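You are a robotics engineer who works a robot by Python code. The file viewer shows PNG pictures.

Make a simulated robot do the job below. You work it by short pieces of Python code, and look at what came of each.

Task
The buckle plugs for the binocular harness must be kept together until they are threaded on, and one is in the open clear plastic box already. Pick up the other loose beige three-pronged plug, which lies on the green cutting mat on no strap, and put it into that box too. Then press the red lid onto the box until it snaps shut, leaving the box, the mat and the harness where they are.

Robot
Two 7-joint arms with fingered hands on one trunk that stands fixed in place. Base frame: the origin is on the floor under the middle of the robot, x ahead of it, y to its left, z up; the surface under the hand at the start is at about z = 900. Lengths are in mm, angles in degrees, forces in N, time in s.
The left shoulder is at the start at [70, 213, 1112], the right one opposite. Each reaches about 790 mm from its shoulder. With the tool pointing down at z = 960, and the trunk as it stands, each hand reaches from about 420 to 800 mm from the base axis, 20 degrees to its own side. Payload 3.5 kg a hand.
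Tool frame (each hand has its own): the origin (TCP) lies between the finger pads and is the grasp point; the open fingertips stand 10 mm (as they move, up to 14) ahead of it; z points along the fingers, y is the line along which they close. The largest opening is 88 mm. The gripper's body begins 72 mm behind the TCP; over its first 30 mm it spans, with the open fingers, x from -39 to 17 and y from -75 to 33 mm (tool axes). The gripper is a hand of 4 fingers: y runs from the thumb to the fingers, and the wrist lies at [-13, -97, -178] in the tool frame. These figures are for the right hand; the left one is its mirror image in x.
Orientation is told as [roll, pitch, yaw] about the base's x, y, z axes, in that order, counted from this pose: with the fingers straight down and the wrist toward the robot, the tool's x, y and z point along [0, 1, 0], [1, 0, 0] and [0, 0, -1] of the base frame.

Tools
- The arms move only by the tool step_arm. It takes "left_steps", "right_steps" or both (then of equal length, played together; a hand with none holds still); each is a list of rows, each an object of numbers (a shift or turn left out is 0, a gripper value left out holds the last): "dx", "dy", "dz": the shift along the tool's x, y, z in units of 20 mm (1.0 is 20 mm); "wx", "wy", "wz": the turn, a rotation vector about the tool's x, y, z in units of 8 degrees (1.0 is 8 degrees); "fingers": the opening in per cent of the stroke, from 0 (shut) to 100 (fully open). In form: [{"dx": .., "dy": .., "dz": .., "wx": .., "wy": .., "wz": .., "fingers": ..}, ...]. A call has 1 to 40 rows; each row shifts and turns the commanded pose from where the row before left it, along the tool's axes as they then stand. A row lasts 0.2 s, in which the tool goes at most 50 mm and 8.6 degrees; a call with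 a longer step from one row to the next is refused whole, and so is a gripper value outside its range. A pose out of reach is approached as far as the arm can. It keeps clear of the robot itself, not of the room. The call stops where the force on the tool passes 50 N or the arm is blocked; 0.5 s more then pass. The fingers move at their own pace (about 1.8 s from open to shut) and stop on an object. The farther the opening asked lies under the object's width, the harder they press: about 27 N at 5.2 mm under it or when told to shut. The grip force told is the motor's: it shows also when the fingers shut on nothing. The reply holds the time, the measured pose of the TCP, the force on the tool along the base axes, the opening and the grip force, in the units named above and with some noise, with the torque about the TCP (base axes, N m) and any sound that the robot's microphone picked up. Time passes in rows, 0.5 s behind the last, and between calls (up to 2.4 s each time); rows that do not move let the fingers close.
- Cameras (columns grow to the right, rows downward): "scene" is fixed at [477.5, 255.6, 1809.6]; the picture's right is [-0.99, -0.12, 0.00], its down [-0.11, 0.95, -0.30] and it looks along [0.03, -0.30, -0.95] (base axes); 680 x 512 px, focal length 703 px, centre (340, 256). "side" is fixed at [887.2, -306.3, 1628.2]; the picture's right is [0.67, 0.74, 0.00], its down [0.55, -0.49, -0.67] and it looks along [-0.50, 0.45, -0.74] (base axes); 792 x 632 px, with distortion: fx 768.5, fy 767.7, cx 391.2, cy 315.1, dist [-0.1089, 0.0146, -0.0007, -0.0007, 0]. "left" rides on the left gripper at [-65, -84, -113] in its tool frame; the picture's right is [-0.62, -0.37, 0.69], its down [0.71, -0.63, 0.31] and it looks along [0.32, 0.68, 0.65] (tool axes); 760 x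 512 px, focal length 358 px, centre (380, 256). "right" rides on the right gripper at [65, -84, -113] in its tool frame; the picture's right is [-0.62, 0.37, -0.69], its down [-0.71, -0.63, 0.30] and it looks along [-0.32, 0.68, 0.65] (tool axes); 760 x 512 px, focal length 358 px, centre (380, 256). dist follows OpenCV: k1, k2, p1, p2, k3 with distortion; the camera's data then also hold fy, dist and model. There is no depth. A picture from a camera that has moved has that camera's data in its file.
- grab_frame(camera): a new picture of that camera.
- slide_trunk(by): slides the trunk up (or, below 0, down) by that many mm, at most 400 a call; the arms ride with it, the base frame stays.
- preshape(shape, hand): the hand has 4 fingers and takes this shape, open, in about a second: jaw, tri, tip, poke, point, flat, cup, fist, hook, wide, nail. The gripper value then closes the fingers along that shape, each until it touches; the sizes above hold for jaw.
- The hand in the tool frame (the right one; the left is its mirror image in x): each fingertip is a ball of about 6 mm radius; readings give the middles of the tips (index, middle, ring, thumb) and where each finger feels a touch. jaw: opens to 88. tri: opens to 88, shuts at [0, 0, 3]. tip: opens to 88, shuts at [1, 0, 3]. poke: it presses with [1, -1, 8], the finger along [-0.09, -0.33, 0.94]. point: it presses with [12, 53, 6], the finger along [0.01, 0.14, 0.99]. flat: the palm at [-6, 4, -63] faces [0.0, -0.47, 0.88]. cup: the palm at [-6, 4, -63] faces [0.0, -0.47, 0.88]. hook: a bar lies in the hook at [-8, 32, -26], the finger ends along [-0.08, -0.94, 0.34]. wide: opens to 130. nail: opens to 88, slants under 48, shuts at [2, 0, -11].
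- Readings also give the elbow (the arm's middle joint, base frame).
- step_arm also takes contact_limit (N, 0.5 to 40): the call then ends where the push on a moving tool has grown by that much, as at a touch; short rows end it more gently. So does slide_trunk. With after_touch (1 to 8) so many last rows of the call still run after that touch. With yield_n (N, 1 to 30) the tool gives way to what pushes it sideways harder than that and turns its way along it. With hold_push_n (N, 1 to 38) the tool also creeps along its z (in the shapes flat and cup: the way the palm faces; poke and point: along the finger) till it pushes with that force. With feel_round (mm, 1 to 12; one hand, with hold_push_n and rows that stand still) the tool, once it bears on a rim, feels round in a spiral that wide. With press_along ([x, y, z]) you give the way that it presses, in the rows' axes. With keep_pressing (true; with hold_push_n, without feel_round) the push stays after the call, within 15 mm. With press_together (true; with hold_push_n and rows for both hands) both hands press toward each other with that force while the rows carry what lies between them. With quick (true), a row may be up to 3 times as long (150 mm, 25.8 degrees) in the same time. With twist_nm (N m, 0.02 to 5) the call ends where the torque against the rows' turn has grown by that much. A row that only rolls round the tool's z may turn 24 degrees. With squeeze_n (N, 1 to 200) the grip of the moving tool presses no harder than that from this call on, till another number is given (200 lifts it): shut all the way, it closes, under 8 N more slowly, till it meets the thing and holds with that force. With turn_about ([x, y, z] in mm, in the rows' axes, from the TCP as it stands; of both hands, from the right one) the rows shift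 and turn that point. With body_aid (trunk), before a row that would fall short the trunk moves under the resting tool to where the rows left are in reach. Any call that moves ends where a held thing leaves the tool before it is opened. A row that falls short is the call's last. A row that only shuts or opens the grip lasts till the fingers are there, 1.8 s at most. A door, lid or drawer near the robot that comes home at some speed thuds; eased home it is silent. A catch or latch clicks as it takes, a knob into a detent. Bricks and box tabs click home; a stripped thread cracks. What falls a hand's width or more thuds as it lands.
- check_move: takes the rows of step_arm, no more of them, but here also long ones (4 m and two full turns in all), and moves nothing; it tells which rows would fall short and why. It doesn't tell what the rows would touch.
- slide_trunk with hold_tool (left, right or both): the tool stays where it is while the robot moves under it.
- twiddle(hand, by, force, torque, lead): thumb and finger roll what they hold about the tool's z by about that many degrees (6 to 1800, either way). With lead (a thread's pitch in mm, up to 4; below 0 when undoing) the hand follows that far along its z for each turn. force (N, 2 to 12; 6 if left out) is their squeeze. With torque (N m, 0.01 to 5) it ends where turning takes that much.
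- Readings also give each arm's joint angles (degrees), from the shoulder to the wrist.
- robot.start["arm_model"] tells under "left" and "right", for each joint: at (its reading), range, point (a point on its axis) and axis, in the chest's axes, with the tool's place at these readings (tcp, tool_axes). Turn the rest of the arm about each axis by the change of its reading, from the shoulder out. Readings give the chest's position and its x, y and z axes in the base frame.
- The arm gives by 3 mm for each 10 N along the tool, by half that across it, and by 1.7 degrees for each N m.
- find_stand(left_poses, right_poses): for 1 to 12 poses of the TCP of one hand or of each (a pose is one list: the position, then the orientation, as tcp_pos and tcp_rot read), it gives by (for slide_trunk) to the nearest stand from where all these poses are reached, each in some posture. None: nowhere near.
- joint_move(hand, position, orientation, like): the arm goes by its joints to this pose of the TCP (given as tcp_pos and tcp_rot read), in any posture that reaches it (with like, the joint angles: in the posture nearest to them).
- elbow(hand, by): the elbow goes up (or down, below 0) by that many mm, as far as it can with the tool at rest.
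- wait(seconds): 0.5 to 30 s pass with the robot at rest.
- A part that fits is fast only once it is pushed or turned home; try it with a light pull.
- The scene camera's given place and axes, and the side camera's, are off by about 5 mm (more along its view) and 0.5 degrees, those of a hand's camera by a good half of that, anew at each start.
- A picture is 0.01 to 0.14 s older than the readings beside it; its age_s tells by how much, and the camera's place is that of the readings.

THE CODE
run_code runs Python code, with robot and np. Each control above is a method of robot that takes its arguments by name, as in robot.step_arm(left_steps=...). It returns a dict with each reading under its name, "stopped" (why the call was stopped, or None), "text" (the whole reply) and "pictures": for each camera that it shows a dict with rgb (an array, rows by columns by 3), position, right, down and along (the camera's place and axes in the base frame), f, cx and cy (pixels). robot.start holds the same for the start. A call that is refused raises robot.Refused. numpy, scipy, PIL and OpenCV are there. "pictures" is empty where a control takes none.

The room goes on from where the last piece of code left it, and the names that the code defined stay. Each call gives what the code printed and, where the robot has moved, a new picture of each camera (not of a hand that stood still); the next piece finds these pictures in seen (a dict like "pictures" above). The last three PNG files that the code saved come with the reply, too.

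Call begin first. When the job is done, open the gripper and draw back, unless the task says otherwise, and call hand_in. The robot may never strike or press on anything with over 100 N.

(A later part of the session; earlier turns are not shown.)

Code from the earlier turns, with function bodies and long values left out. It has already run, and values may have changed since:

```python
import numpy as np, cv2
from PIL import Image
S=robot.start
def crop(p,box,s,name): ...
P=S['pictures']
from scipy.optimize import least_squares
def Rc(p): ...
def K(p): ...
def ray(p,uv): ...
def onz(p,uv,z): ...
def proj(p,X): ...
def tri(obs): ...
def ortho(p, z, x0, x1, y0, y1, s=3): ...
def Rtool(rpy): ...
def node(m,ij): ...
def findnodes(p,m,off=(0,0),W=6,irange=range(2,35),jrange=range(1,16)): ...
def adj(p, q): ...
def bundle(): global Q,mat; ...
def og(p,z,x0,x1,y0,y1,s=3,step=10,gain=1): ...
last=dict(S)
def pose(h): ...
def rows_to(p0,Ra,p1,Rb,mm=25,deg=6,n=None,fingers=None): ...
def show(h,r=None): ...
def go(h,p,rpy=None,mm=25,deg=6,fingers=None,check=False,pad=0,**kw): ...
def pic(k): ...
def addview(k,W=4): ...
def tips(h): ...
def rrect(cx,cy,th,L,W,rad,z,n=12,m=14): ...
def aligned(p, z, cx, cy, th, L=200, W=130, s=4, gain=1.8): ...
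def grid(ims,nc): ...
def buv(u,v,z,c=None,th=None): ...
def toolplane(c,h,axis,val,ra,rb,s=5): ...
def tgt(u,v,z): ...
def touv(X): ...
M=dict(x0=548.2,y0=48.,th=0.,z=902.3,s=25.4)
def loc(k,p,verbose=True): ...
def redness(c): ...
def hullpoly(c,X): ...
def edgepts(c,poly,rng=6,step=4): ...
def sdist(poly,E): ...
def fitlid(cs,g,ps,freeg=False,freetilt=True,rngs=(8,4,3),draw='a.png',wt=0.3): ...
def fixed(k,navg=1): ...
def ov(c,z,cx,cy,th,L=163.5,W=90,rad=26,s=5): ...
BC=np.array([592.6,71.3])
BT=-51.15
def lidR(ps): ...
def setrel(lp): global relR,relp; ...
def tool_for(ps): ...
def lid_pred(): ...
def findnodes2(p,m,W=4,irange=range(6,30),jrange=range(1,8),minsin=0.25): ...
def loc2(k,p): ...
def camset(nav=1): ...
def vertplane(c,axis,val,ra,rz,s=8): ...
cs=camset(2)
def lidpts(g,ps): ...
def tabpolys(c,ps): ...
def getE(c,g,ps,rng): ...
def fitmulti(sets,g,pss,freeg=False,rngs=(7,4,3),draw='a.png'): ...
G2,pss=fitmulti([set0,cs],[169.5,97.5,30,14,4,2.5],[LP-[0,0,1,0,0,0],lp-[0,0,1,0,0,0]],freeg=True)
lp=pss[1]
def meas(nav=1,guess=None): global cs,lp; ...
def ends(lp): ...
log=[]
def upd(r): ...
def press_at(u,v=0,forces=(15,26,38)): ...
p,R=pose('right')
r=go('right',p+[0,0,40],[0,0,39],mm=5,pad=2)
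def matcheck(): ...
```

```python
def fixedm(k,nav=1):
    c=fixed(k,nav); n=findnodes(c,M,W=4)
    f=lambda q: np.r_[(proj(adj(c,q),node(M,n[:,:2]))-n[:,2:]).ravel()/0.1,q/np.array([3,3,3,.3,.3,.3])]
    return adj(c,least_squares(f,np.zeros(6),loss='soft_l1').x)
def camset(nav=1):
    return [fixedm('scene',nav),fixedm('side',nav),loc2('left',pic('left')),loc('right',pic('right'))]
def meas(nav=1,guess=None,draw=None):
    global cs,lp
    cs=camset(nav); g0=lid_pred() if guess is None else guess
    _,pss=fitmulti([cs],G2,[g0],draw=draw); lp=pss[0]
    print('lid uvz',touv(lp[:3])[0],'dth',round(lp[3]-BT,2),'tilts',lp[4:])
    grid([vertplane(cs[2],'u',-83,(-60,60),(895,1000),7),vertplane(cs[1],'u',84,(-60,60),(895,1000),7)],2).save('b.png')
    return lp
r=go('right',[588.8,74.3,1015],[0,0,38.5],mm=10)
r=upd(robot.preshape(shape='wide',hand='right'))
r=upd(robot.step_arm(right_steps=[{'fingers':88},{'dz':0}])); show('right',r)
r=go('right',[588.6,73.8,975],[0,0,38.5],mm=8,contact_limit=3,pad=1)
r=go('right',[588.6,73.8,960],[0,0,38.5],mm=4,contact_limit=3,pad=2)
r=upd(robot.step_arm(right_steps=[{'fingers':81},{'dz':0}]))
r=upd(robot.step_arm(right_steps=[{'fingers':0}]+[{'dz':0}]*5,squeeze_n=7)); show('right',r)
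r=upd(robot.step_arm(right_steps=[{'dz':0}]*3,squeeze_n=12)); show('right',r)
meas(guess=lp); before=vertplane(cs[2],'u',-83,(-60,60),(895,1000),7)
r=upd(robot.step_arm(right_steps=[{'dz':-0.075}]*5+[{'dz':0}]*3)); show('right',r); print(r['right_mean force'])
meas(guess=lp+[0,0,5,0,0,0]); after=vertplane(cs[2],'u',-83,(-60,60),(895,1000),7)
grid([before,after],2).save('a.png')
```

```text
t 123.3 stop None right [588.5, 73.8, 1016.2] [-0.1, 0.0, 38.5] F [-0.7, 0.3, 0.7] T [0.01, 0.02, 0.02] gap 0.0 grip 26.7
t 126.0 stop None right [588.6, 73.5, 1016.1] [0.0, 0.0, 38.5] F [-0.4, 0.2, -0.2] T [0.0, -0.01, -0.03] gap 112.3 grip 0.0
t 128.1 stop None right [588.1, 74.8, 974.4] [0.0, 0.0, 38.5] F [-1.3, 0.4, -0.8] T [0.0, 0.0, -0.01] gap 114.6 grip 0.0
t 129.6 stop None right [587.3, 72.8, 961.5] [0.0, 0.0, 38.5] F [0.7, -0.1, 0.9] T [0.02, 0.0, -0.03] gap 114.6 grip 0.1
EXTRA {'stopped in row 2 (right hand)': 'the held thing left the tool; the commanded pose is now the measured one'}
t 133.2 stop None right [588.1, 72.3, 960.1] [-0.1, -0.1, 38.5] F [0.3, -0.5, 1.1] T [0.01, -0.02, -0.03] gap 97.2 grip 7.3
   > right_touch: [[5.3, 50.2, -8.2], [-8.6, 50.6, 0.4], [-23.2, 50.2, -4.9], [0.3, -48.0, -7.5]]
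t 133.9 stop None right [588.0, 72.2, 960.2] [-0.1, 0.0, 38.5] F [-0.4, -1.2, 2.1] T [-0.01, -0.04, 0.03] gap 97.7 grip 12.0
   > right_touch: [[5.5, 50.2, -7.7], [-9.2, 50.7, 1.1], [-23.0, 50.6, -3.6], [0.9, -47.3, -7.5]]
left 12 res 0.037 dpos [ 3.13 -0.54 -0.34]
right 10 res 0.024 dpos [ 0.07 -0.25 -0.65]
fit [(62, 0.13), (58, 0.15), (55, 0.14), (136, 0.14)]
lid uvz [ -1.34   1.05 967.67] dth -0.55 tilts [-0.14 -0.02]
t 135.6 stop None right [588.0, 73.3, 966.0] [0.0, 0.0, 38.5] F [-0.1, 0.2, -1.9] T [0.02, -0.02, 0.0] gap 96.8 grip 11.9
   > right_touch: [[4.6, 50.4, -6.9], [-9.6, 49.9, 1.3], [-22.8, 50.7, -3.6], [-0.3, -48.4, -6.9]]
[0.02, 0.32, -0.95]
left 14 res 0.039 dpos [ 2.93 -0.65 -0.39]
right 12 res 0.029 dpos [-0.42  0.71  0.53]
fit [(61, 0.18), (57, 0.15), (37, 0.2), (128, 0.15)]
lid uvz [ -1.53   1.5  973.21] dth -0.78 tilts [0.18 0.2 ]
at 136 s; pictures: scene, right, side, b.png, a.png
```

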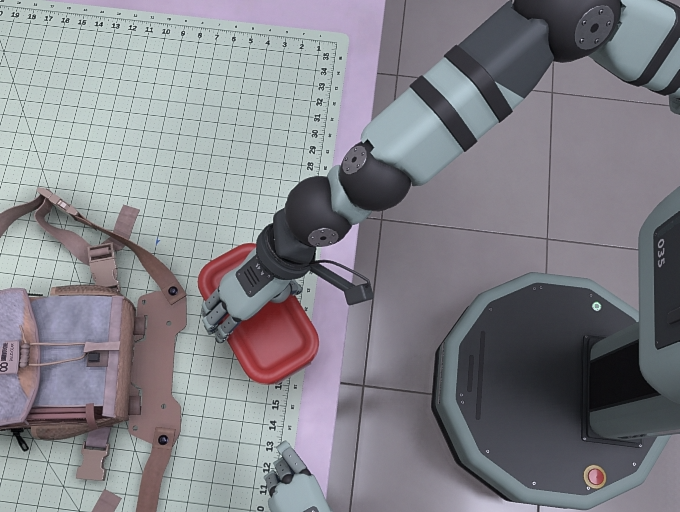

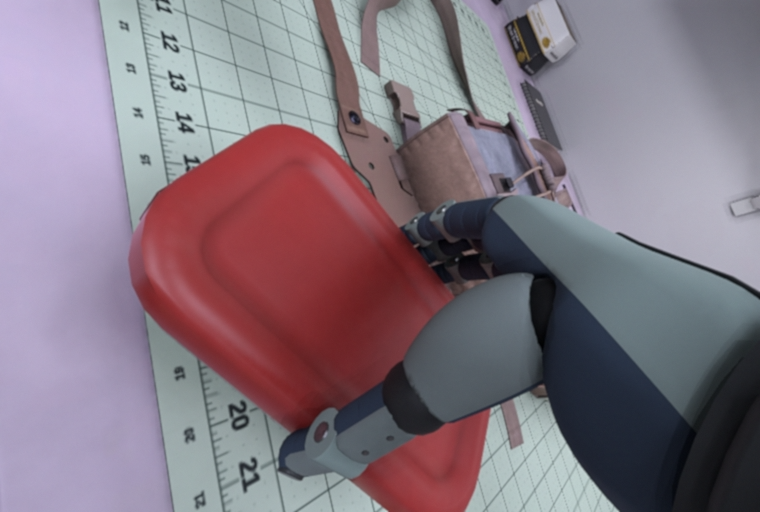

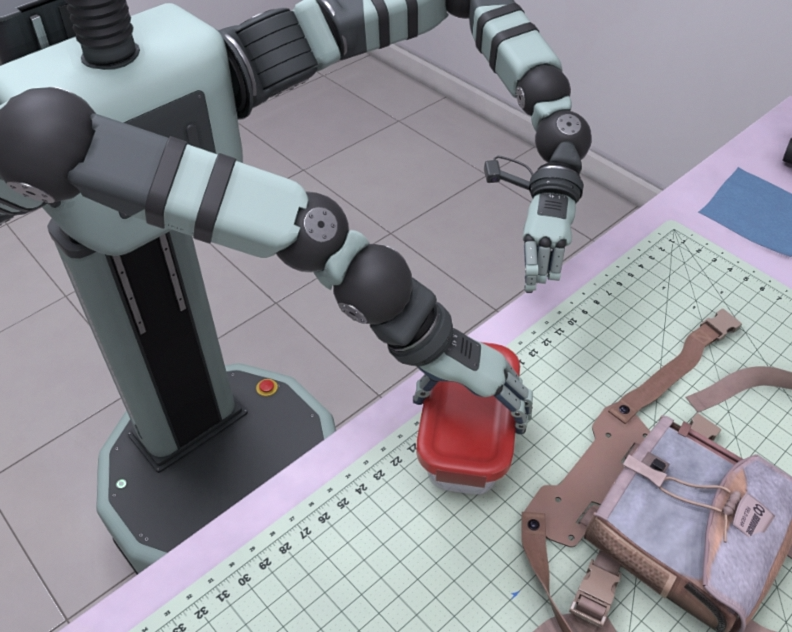

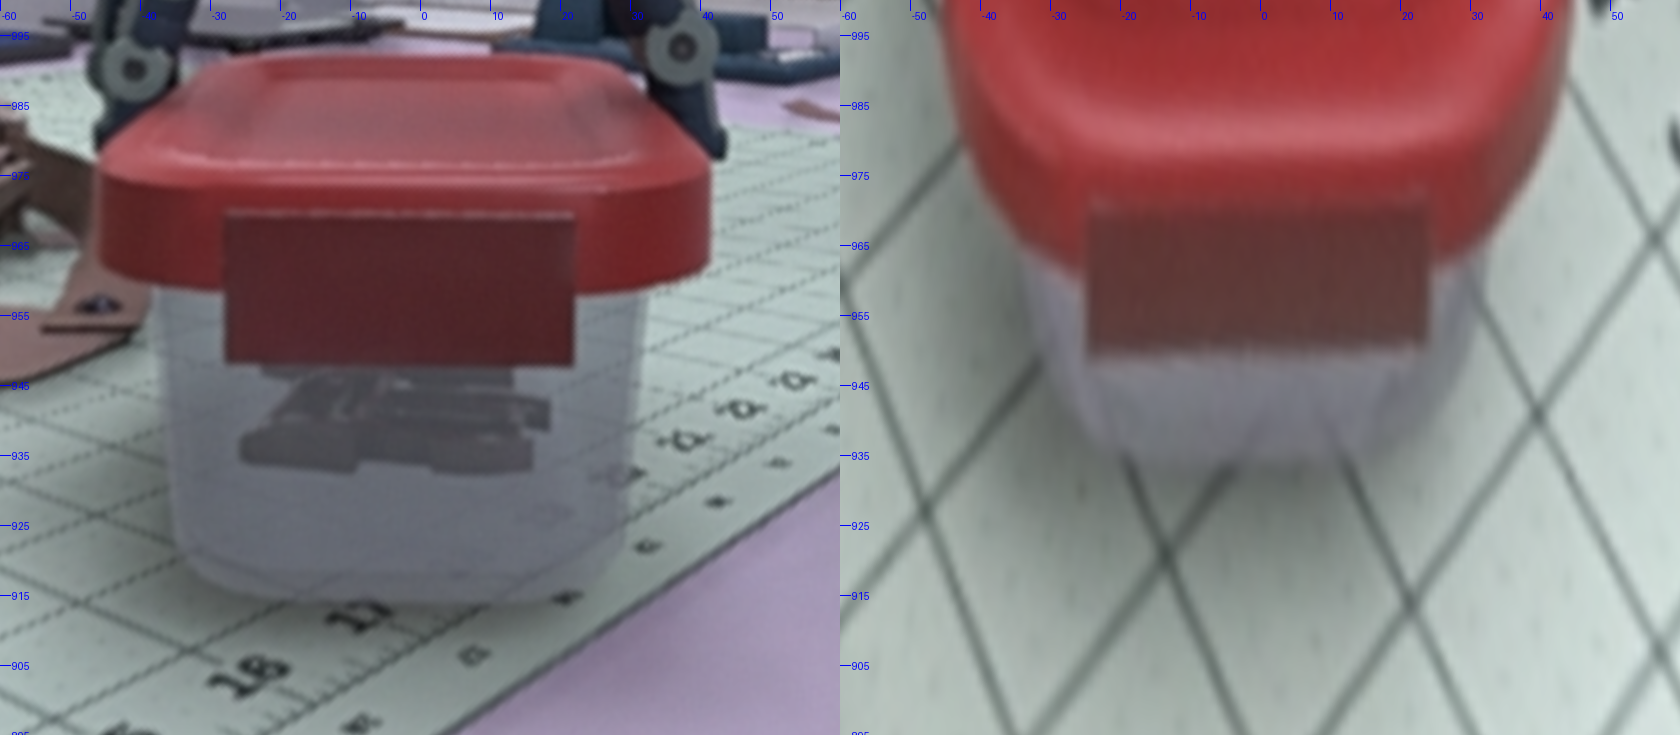

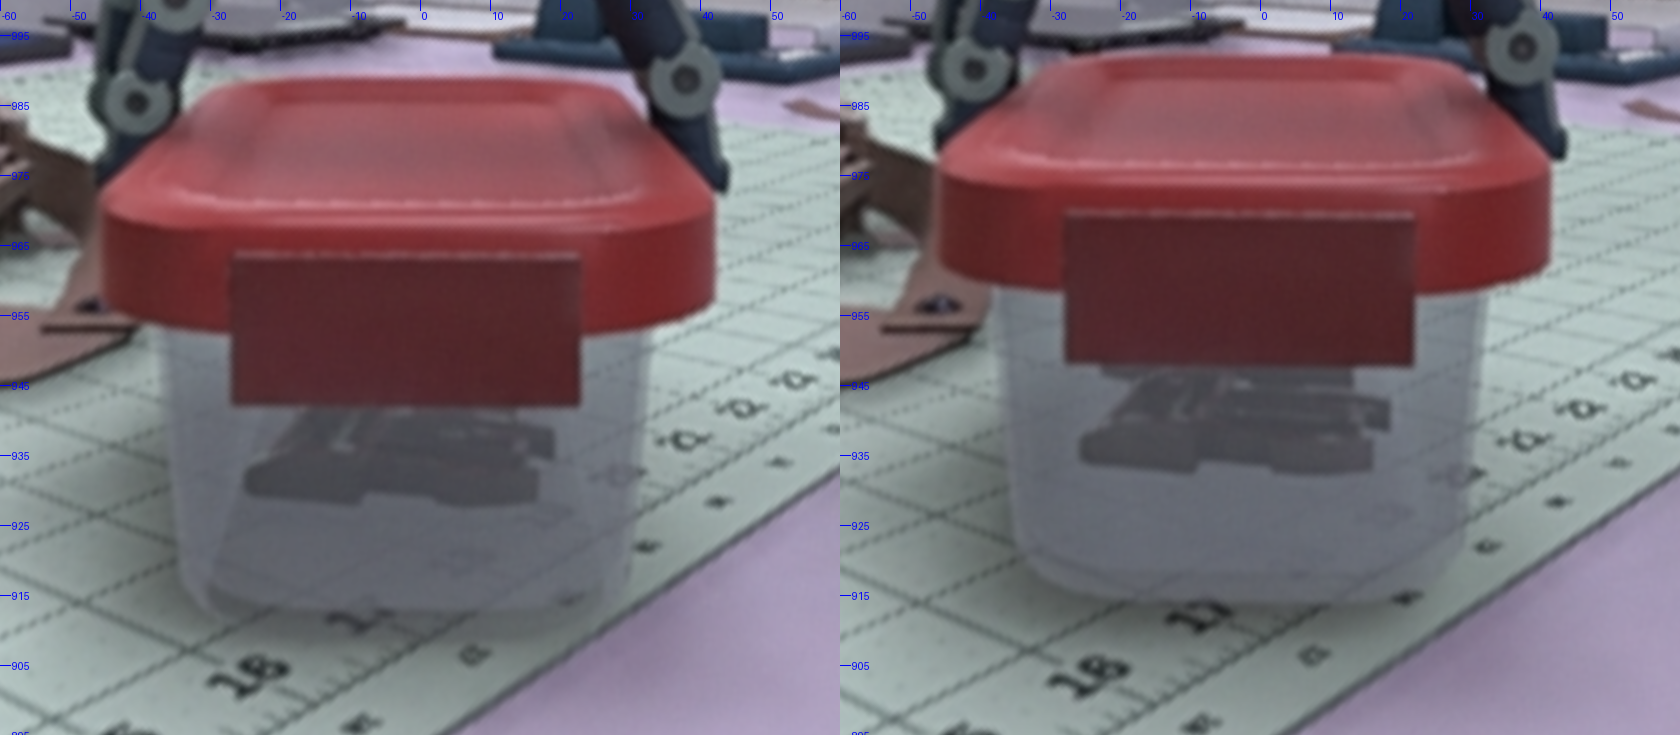

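```python
setrel(lp)
r=go('right',*tool_for([BC[0]-0.5,BC[1]+0.3,964.5,BT,0,0]),mm=1,deg=0.5,contact_limit=3,pad=1)
meas(guess=lp-[0,0,5,0,0,0])
r=upd(robot.step_arm(right_steps=[{'fingers':90},{'dz':0},{'dz':0}],squeeze_n=200)); show('right',r)
p,R=pose('right'); r=go('right',p+[0,0,55],[0,0,39],mm=8,pad=1)
meas(guess=lp)
```

```text
EXTRA {'stopped in row 10 (right hand)': "the force on the tool changed by as much as was asked; the commanded pose now lies on the row's line, as far along as the tool got"}
t 138.1 stop stopped in row 10 (right hand): the force on the tool changed by as much as was asked; the commanded pose now lies on the row's line, as far along as the tool got right [587.8, 71.5, 961.7] [0.0, 0.1, 39.1] F [-0.4, 0.3, -0.6] T [-0.06, 0.03, -0.01] gap 95.0 grip 12.8
   > right_touch: [[5.1, 50.0, -6.9], [-9.4, 49.7, 0.6], [-23.1, 50.2, -4.2], [0.0, -48.9, -7.3]]
left 12 res 0.032 dpos [ 2.96 -0.62 -0.41]
right 10 res 0.027 dpos [-0.24  0.22 -1.17]
fit [(63, 0.14), (61, 0.19), (57, 0.14), (141, 0.16)]
lid uvz [ -0.46  -0.4  967.67] dth 0.12 tilts [-0.1   0.01]
t 139.8 stop None right [588.0, 71.5, 961.7] [0.0, 0.0, 39.1] F [0.3, 0.5, -0.3] T [0.0, -0.02, 0.02] gap 116.8 grip 0.0
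t 141.9 stop None right [586.9, 71.3, 1016.4] [0.0, 0.0, 39.1] F [0.2, 0.4, 0.0] T [0.0, -0.02, 0.0] gap 116.8 grip 0.1
left 14 res 0.031 dpos [ 3.02 -0.66 -0.42]
right 46 res 0.044 dpos [-0.7  -0.01 -0.55]
fit [(60, 0.13), (84, 0.2), (71, 0.29), (162, 0.14)]
lid uvz [ -0.3   -0.33 967.58] dth -0.05 tilts [-0.34 -0.03]
at 142 s; pictures: scene, right, side, b.png
```

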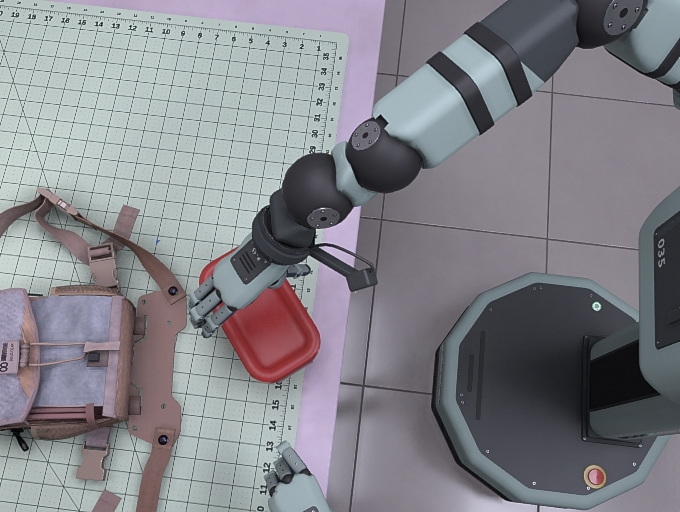

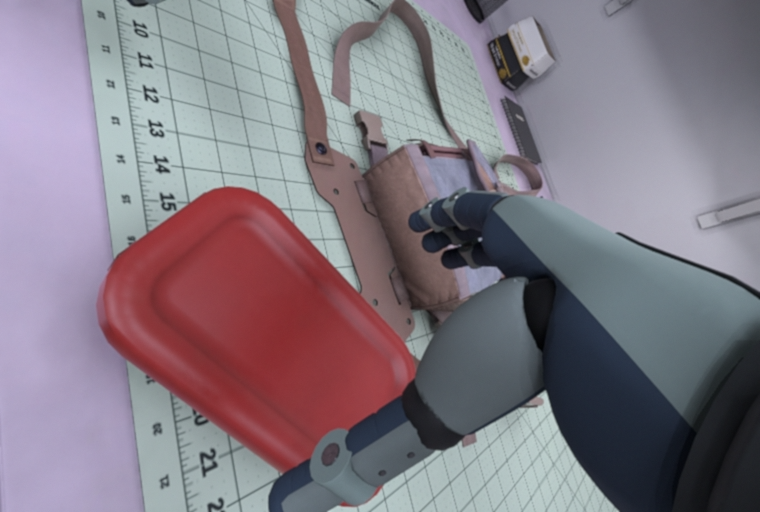

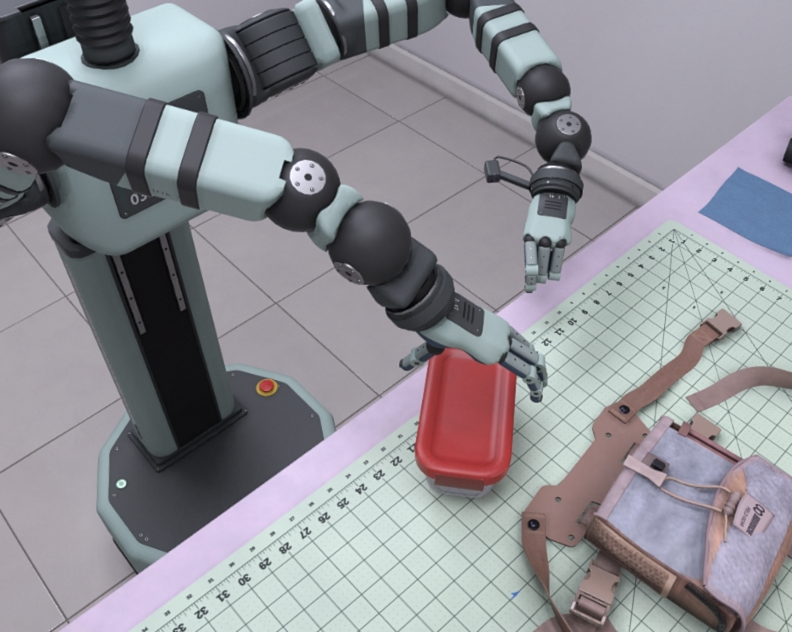

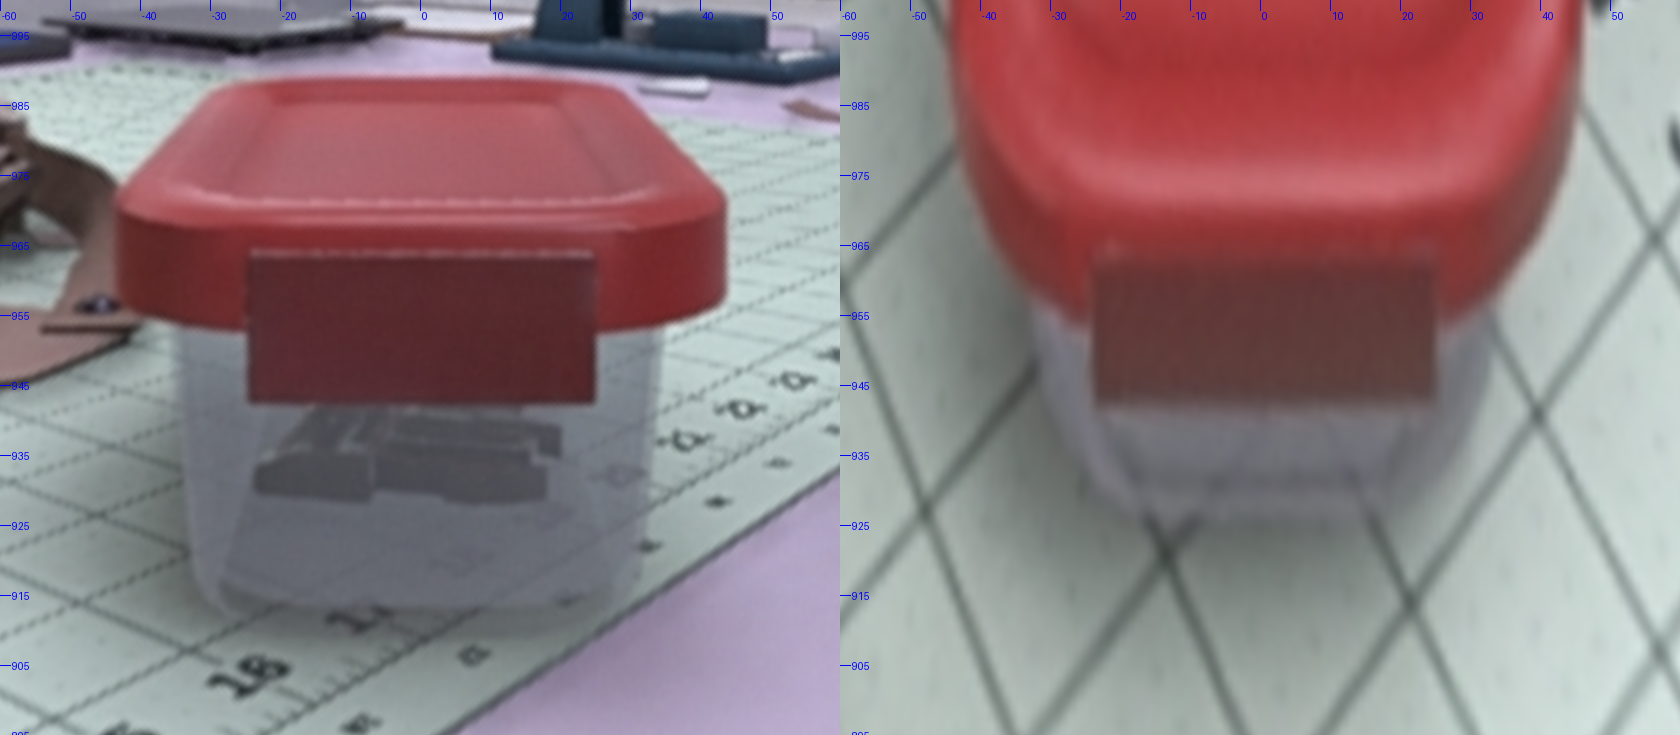

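```python
r=upd(robot.preshape(shape='jaw',hand='right'))
r=upd(robot.step_arm(right_steps=[{'fingers':0},{'dz':0}]))
r=go('right',buv(-20,0,1000),[0,0,39],mm=8)
press_at(-43,-2,forces=(12,24,35))
r=upd(robot.step_arm(right_steps=[{'dz':0}]*8,hold_push_n=2)); show('right',r)
p,R=pose('right'); r=go('right',p+[0,0,50],[0,0,39],mm=5,pad=2)
matcheck(); meas(guess=lp); ends(lp)
print(set(l.split(':')[0] for t in log for l in t.split('\n') if not l.startswith(('left','right','chest'))))
```

```text
t 148.1 stop None right [580.0, 86.2, 999.9] [0.0, 0.1, 39.1] F [-1.0, 0.2, -0.2] T [0.01, 0.0, -0.01] gap 0.0 grip 27.1
t 149.2 stop None right [562.6, 108.3, 987.4] [-0.1, 0.1, 39.1] F [-0.6, 0.1, 1.1] T [-0.02, 0.03, 0.0] gap 0.0 grip 26.7
EXTRA {'stopped in row 12 (right hand)': "the force on the tool changed by as much as was asked; the commanded pose now lies on the row's line, as far along as the tool got"}
t 152.1 stop stopped in row 12 (right hand): the force on the tool changed by as much as was asked; the commanded pose now lies on the row's line, as far along as the tool got right [562.6, 107.7, 973.2] [0.1, -0.6, 38.4] F [0.4, 0.2, 0.4] T [0.03, -0.02, -0.02] gap 0.0 grip 26.6
[[-51.98  -1.47 970.8 ]
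 [-37.86   0.71 971.6 ]
 [-24.65   1.9  972.89]
 [-45.66  -0.04 973.1 ]]
t 153.9 stop None right [562.8, 108.1, 972.7] [0.1, -1.1, 38.5] F [-0.3, -0.5, 12.5] T [0.02, 0.02, 0.0] gap 0.0 grip 27.6
t 155.7 stop None right [563.3, 108.4, 972.6] [0.3, -1.7, 38.3] F [-0.6, 0.0, 24.3] T [0.04, 0.05, -0.02] gap 0.0 grip 26.3
t 157.7 stop None right [563.6, 108.7, 972.4] [0.2, -2.2, 38.3] F [-2.5, -2.2, 36.6] T [0.04, 0.11, 0.0] gap 0.0 grip 27.0
t 159.5 stop None right [562.6, 108.0, 974.5] [0.0, -0.3, 38.5] F [-0.4, 0.3, 1.6] T [0.03, 0.0, 0.01] gap 0.0 grip 27.1
t 162.2 stop None right [562.2, 108.3, 1021.2] [-0.1, -0.2, 39.0] F [-0.3, -0.7, 0.0] T [0.0, 0.02, 0.0] gap 0.0 grip 26.9
scene 211 mat shift [-1.11 -0.94  0.  ] near [-1.28 -1.03  0.  ]
side 136 mat shift [-1.55 -1.03  0.  ] near [-1.28 -1.    0.  ]
left 12 res 0.026 dpos [ 3.54 -0.06 -0.41]
right 49 res 0.047 dpos [ 0.16 -0.02 -0.61]
fit [(78, 0.1), (101, 0.19), (69, 0.27), (118, 0.28)]
lid uvz [ -0.26  -0.69 967.62] dth 0.15 tilts [-0.17 -0.03]
  end -1 tab bottom [-85.24  -0.97 942.57] skirt bottom [-84.75  -0.94 952.57]
  end 1 tab bottom [ 84.76  -0.54 942.67] skirt bottom [ 84.25  -0.51 952.67]
{'stopped in row 2 (right hand)', 'trunk travel left (down, up)', 't', 'stopped in row 12 (right hand)', 'stopped in row 10 (right hand)'}
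at 162 s; pictures: scene, right, side, b.png
```

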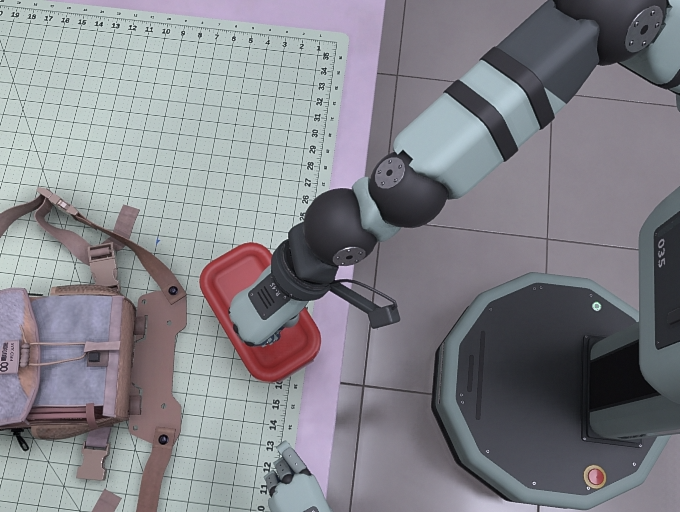

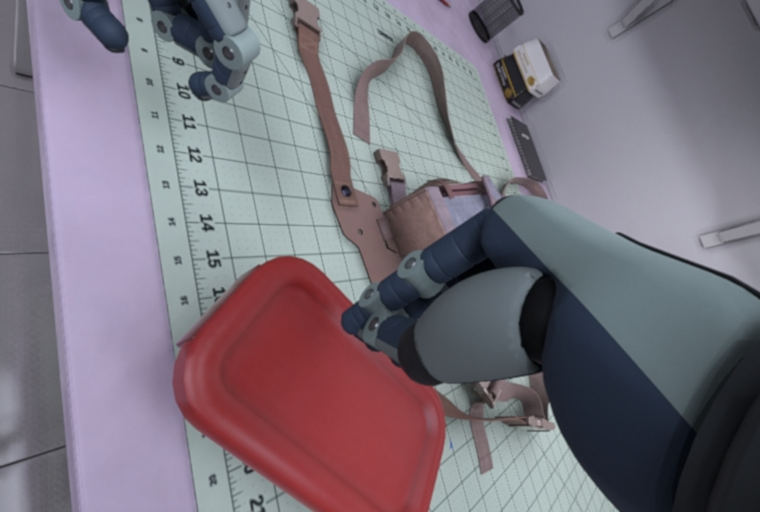

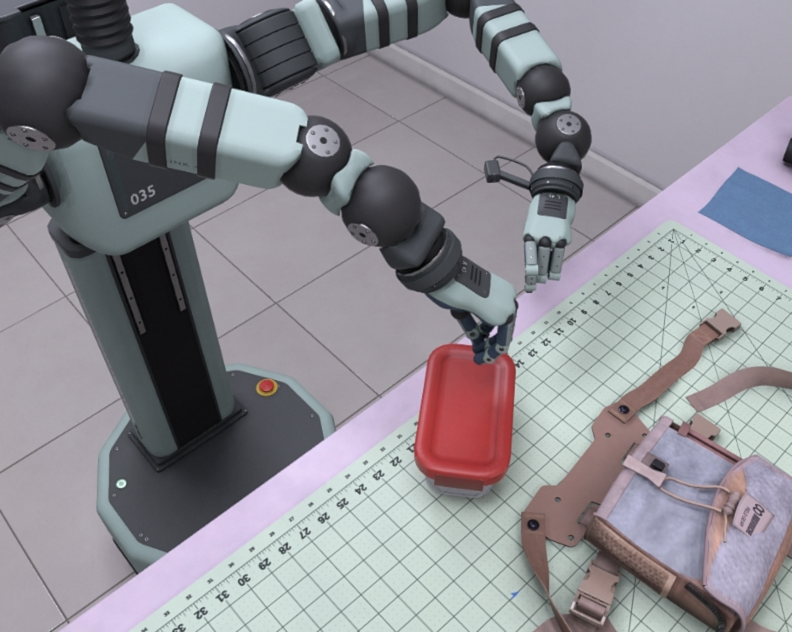

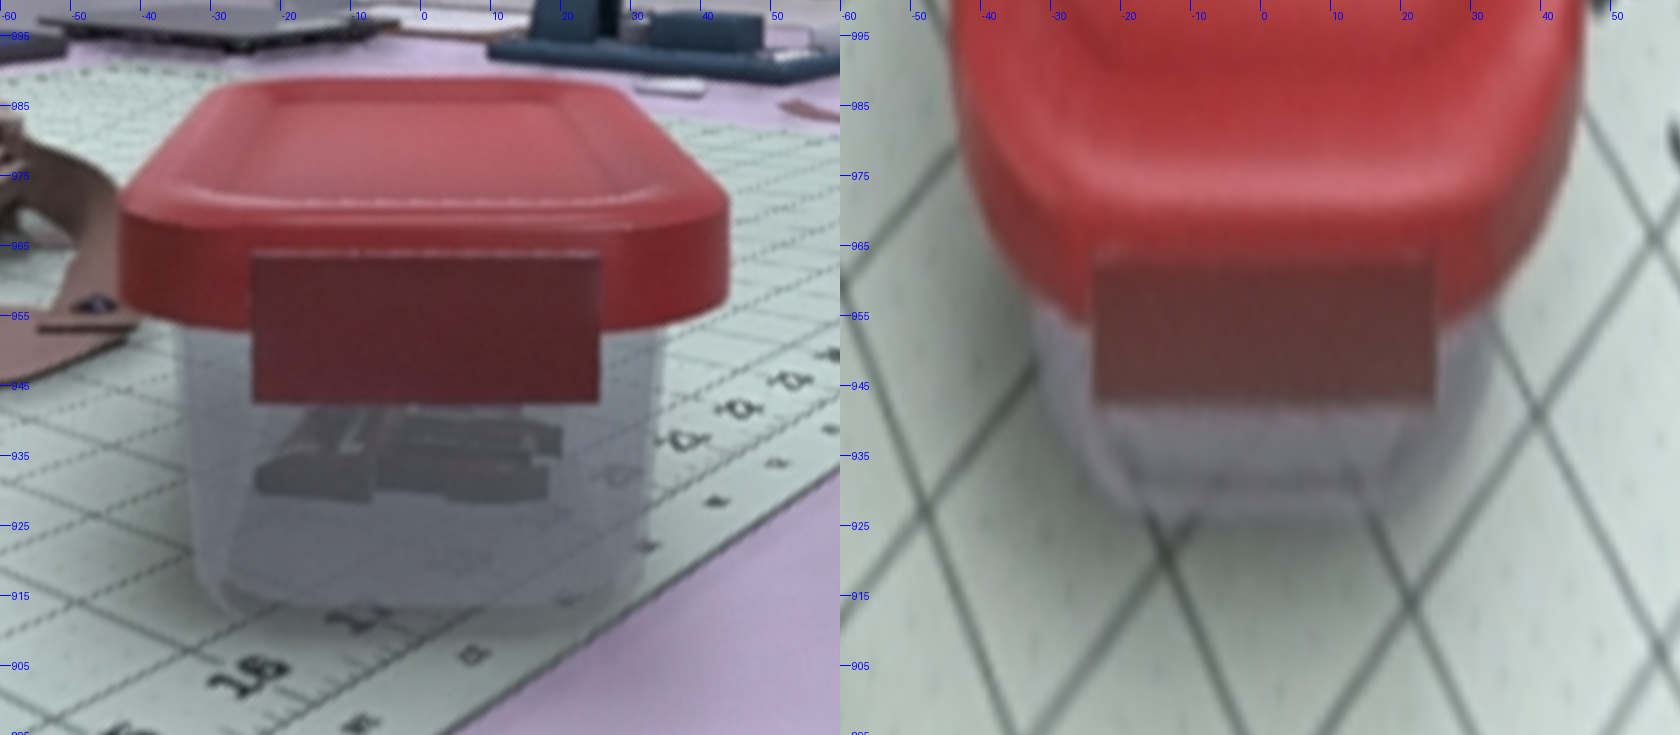

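```python
r=go('right',[588.0,72.0,1018],[0,0,39],mm=10)
r=upd(robot.preshape(shape='wide',hand='right'))
r=upd(robot.step_arm(right_steps=[{'fingers':90},{'dz':0}]))
r=go('right',[588.3,72.0,975],[0,0,39],mm=8,contact_limit=3,pad=1)
r=go('right',[588.3,72.0,960.5],[0,0,39],mm=4,contact_limit=3,pad=2)
r=upd(robot.step_arm(right_steps=[{'fingers':0}]+[{'dz':0}]*5,squeeze_n=7)); show('right',r)
r=upd(robot.step_arm(right_steps=[{'dz':0}]*3,squeeze_n=12)); show('right',r)
def both(): return np.hstack([vertplane(cs[2],'u',-83,(-60,60),(895,1000),6),vertplane(cs[1],'u',84,(-60,60),(895,1000),6)])
meas(guess=lp); before=both()
r=upd(robot.step_arm(right_steps=[{'dz':-0.075}]*5+[{'dz':0}]*3)); show('right',r); print(r['right_mean force'])
meas(guess=lp+[0,0,5,0,0,0]); after=both()
setrel(lp)
r=go('right',*tool_for([BC[0],BC[1],964.5,BT,0,0]),mm=1,deg=0.5,contact_limit=3,pad=1)
meas(guess=lp-[0,0,5,0,0,0])
grid([before,after],1).save('a.png')
```

```text
t 163.5 stop None right [587.6, 70.3, 1019.0] [0.2, 0.3, 39.1] F [-0.3, -0.2, -0.2] T [0.01, 0.05, 0.03] gap 0.0 grip 27.1
t 167.9 stop None right [587.9, 70.2, 973.9] [0.1, 0.2, 39.1] F [-0.2, 0.0, 0.3] T [-0.02, -0.03, -0.02] gap 118.8 grip 0.1
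t 169.2 stop None right [589.3, 74.1, 962.0] [0.0, -0.1, 39.1] F [0.5, 0.1, -0.2] T [0.0, 0.02, 0.0] gap 118.8 grip 0.2
t 171.8 stop None right [589.3, 74.0, 962.5] [0.0, -0.1, 39.1] F [-0.6, 0.0, 0.7] T [-0.02, 0.03, -0.01] gap 96.7 grip 6.8
   > right_touch: [[5.5, 47.9, -7.0], [-8.5, 48.6, 1.7], [-23.1, 48.6, -1.3], [1.4, -49.5, -5.8]]
t 172.5 stop None right [589.6, 74.5, 961.5] [0.0, -0.1, 39.1] F [1.2, 0.1, 2.4] T [-0.03, 0.05, 0.0] gap 94.6 grip 12.2
   > right_touch: [[4.5, 48.3, -7.6], [-9.3, 46.1, 2.5], [-23.0, 46.4, -1.2], [0.1, -50.4, -6.3]]
left 12 res 0.041 dpos [ 3.55 -0.   -0.33]
right 9 res 0.033 dpos [ 0.07  1.33 -1.36]
fit [(59, 0.12), (57, 0.18), (53, 0.13), (129, 0.14)]
lid uvz [ -0.77   1.2  967.76] dth -0.97 tilts [-0.   -0.03]
t 174.2 stop None right [589.7, 72.9, 969.1] [0.0, -0.1, 39.1] F [0.9, -1.0, -1.0] T [0.01, 0.02, 0.0] gap 93.9 grip 11.9
   > right_touch: [[5.4, 47.7, -5.4], [-8.8, 48.8, 3.1], [-22.4, 47.5, -1.4], [-0.5, -50.4, -4.5]]
[-0.18, -0.28, -1.35]
left 13 res 0.039 dpos [ 3.51  0.08 -0.36]
right 13 res 0.021 dpos [-0.73  0.71 -0.55]
fit [(62, 0.12), (57, 0.23), (38, 0.14), (120, 0.12)]
lid uvz [ -0.51   1.   972.6 ] dth -0.93 tilts [0.91 1.15]
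EXTRA {'stopped in row 10 (right hand)': "the force on the tool changed by as much as was asked; the commanded pose now lies on the row's line, as far along as the tool got"}
t 176.7 stop stopped in row 10 (right hand): the force on the tool changed by as much as was asked; the commanded pose now lies on the row's line, as far along as the tool got right [589.7, 73.8, 963.1] [-1.0, 0.8, 39.6] F [-0.2, -0.7, 1.0] T [0.01, -0.01, -0.02] gap 94.1 grip 11.8
   > right_touch: [[4.5, 47.8, -6.1], [-9.6, 46.9, 3.8], [-23.4, 46.8, -0.9], [0.5, -49.8, -4.7]]
left 12 res 0.046 dpos [ 3.5   0.04 -0.47]
right 11 res 0.034 dpos [-0.35  0.6  -0.6 ]
fit [(62, 0.11), (54, 0.2), (57, 0.14), (135, 0.12)]
lid uvz [ -0.05   0.73 967.67] dth -0.55 tilts [-0.09 -0.02]
at 177 s; pictures: scene, right, side, b.png, a.png
```

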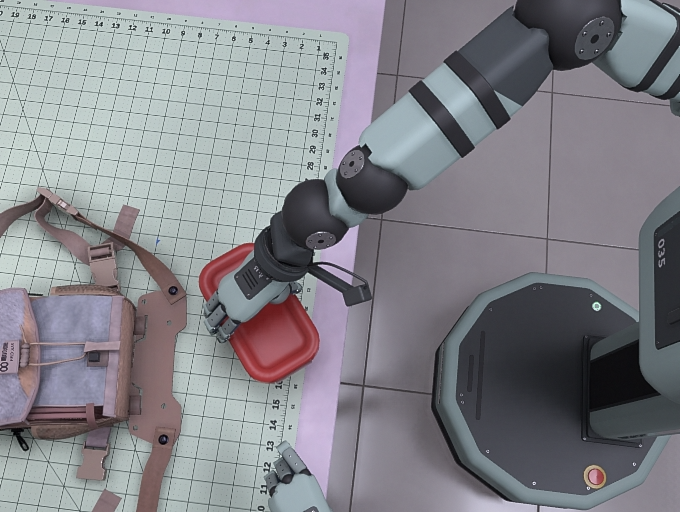

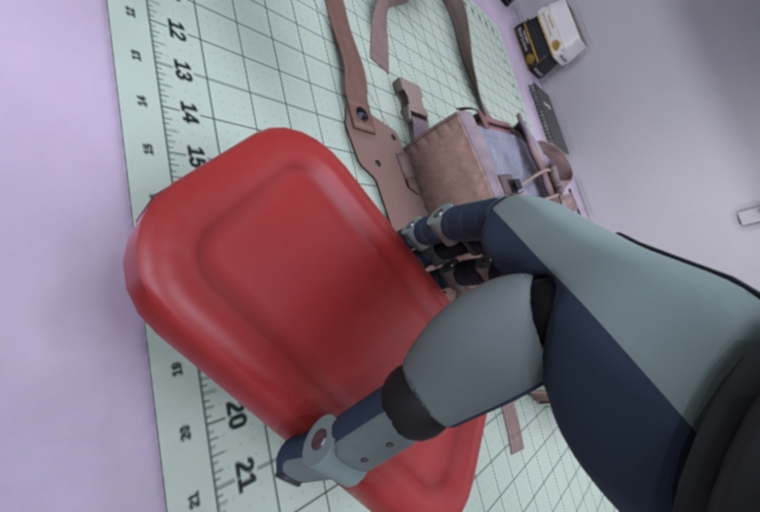

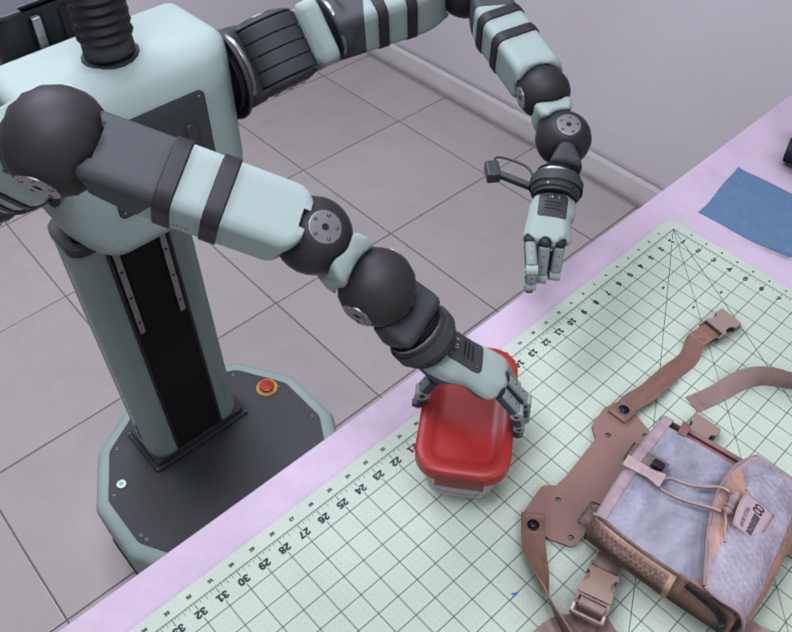

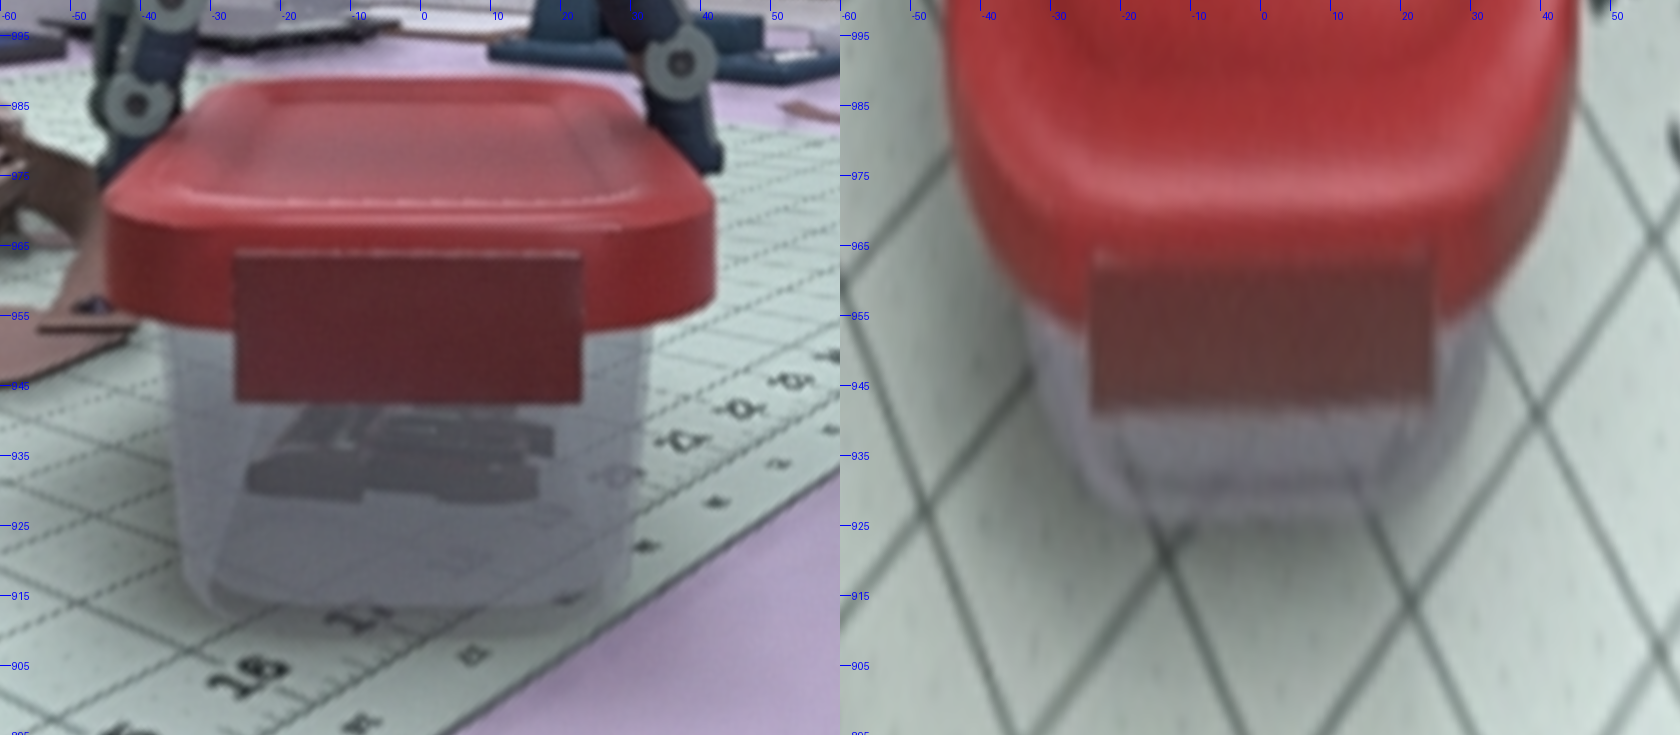

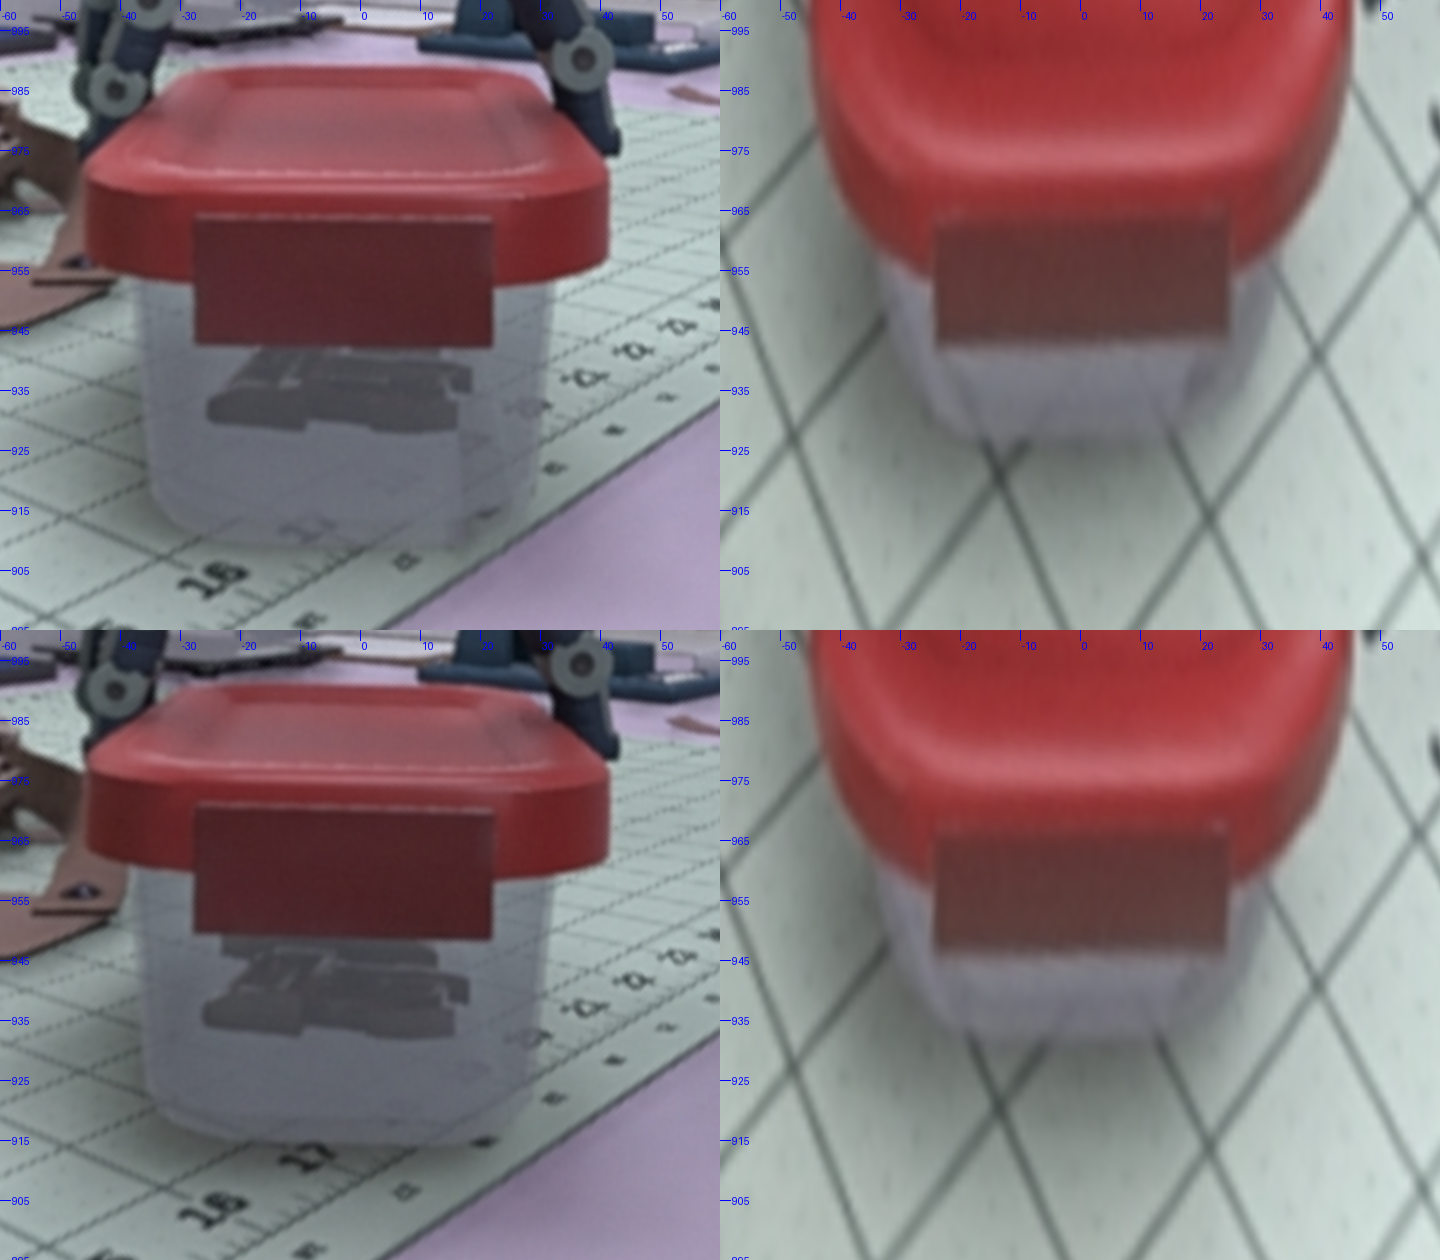

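```python
r=upd(robot.step_arm(right_steps=[{'fingers':95},{'dz':0},{'dz':0}],squeeze_n=200)); show('right',r)
p,R=pose('right'); r=go('right',p+[0,0,80],[0,0,39],mm=10)
r=go('right',[540,-160,1120],[0,0,0],mm=20,deg=4,pad=2)
meas(guess=lp); ends(lp)
crop(pic('left'),(360,90,560,290),4,'c.png')
r=go('left',[500,270,1050],[0,-15,-45],mm=15,deg=4,fingers=100)
r=go('left',[485,260,1160],[0,0,-10],mm=20,deg=5,pad=2)
matcheck()
a=P['scene']['rgb']; b=pic('scene')['rgb']
Image.fromarray(np.hstack([a[:,:400],b[:,:400],np.clip(abs(a.astype(int)-b)*2,0,255).astype(np.uint8)[:,:400]])).save('a.png')
```

```text
t 178.5 stop None right [589.9, 73.8, 963.0] [-1.0, 0.8, 39.6] F [-0.8, -1.2, 0.5] T [0.0, -0.03, 0.01] gap 123.6 grip 0.0
t 180.7 stop None right [590.3, 74.3, 1042.8] [0.0, -0.3, 39.1] F [0.9, -0.8, -1.1] T [0.01, 0.01, 0.01] gap 123.6 grip 0.0
t 184.0 stop None right [538.7, -160.6, 1119.3] [-0.2, 0.0, 0.1] F [0.6, -0.4, 0.0] T [0.01, -0.02, 0.04] gap 123.6 grip 0.1
left 13 res 0.038 dpos [ 3.46  0.02 -0.37]
right 120 res 0.041 dpos [ 1.57  3.16 -1.12]
fit [(98, 0.11), (106, 0.13), (71, 0.19), (53, 0.07)]
lid uvz [  0.38  -0.36 967.62] dth -0.37 tilts [-0.09  0.  ]
  end -1 tab bottom [-84.62   0.15 942.63] skirt bottom [-84.12   0.17 952.63]
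  end 1 tab bottom [ 85.37  -0.95 942.62] skirt bottom [ 84.87  -0.93 952.62]
t 185.6 stop None left [499.4, 269.0, 1050.2] [0.2, -14.7, -44.9] F [0.3, -0.9, -1.0] T [0.0, -0.06, 0.03] gap 80.2 grip 0.1
t 188.2 stop None left [484.4, 259.9, 1160.9] [-0.2, 0.0, -10.2] F [-0.4, -0.1, -0.2] T [0.0, -0.04, 0.03] gap 80.2 grip 0.1
scene 208 mat shift [-1.11 -0.94  0.  ] near [-1.29 -1.03  0.  ]
side 137 mat shift [-1.56 -1.03  0.  ] near [-1.28 -1.    0.  ]
at 192 s; pictures: scene, right, left, side, b.png, c.png, a.png
```

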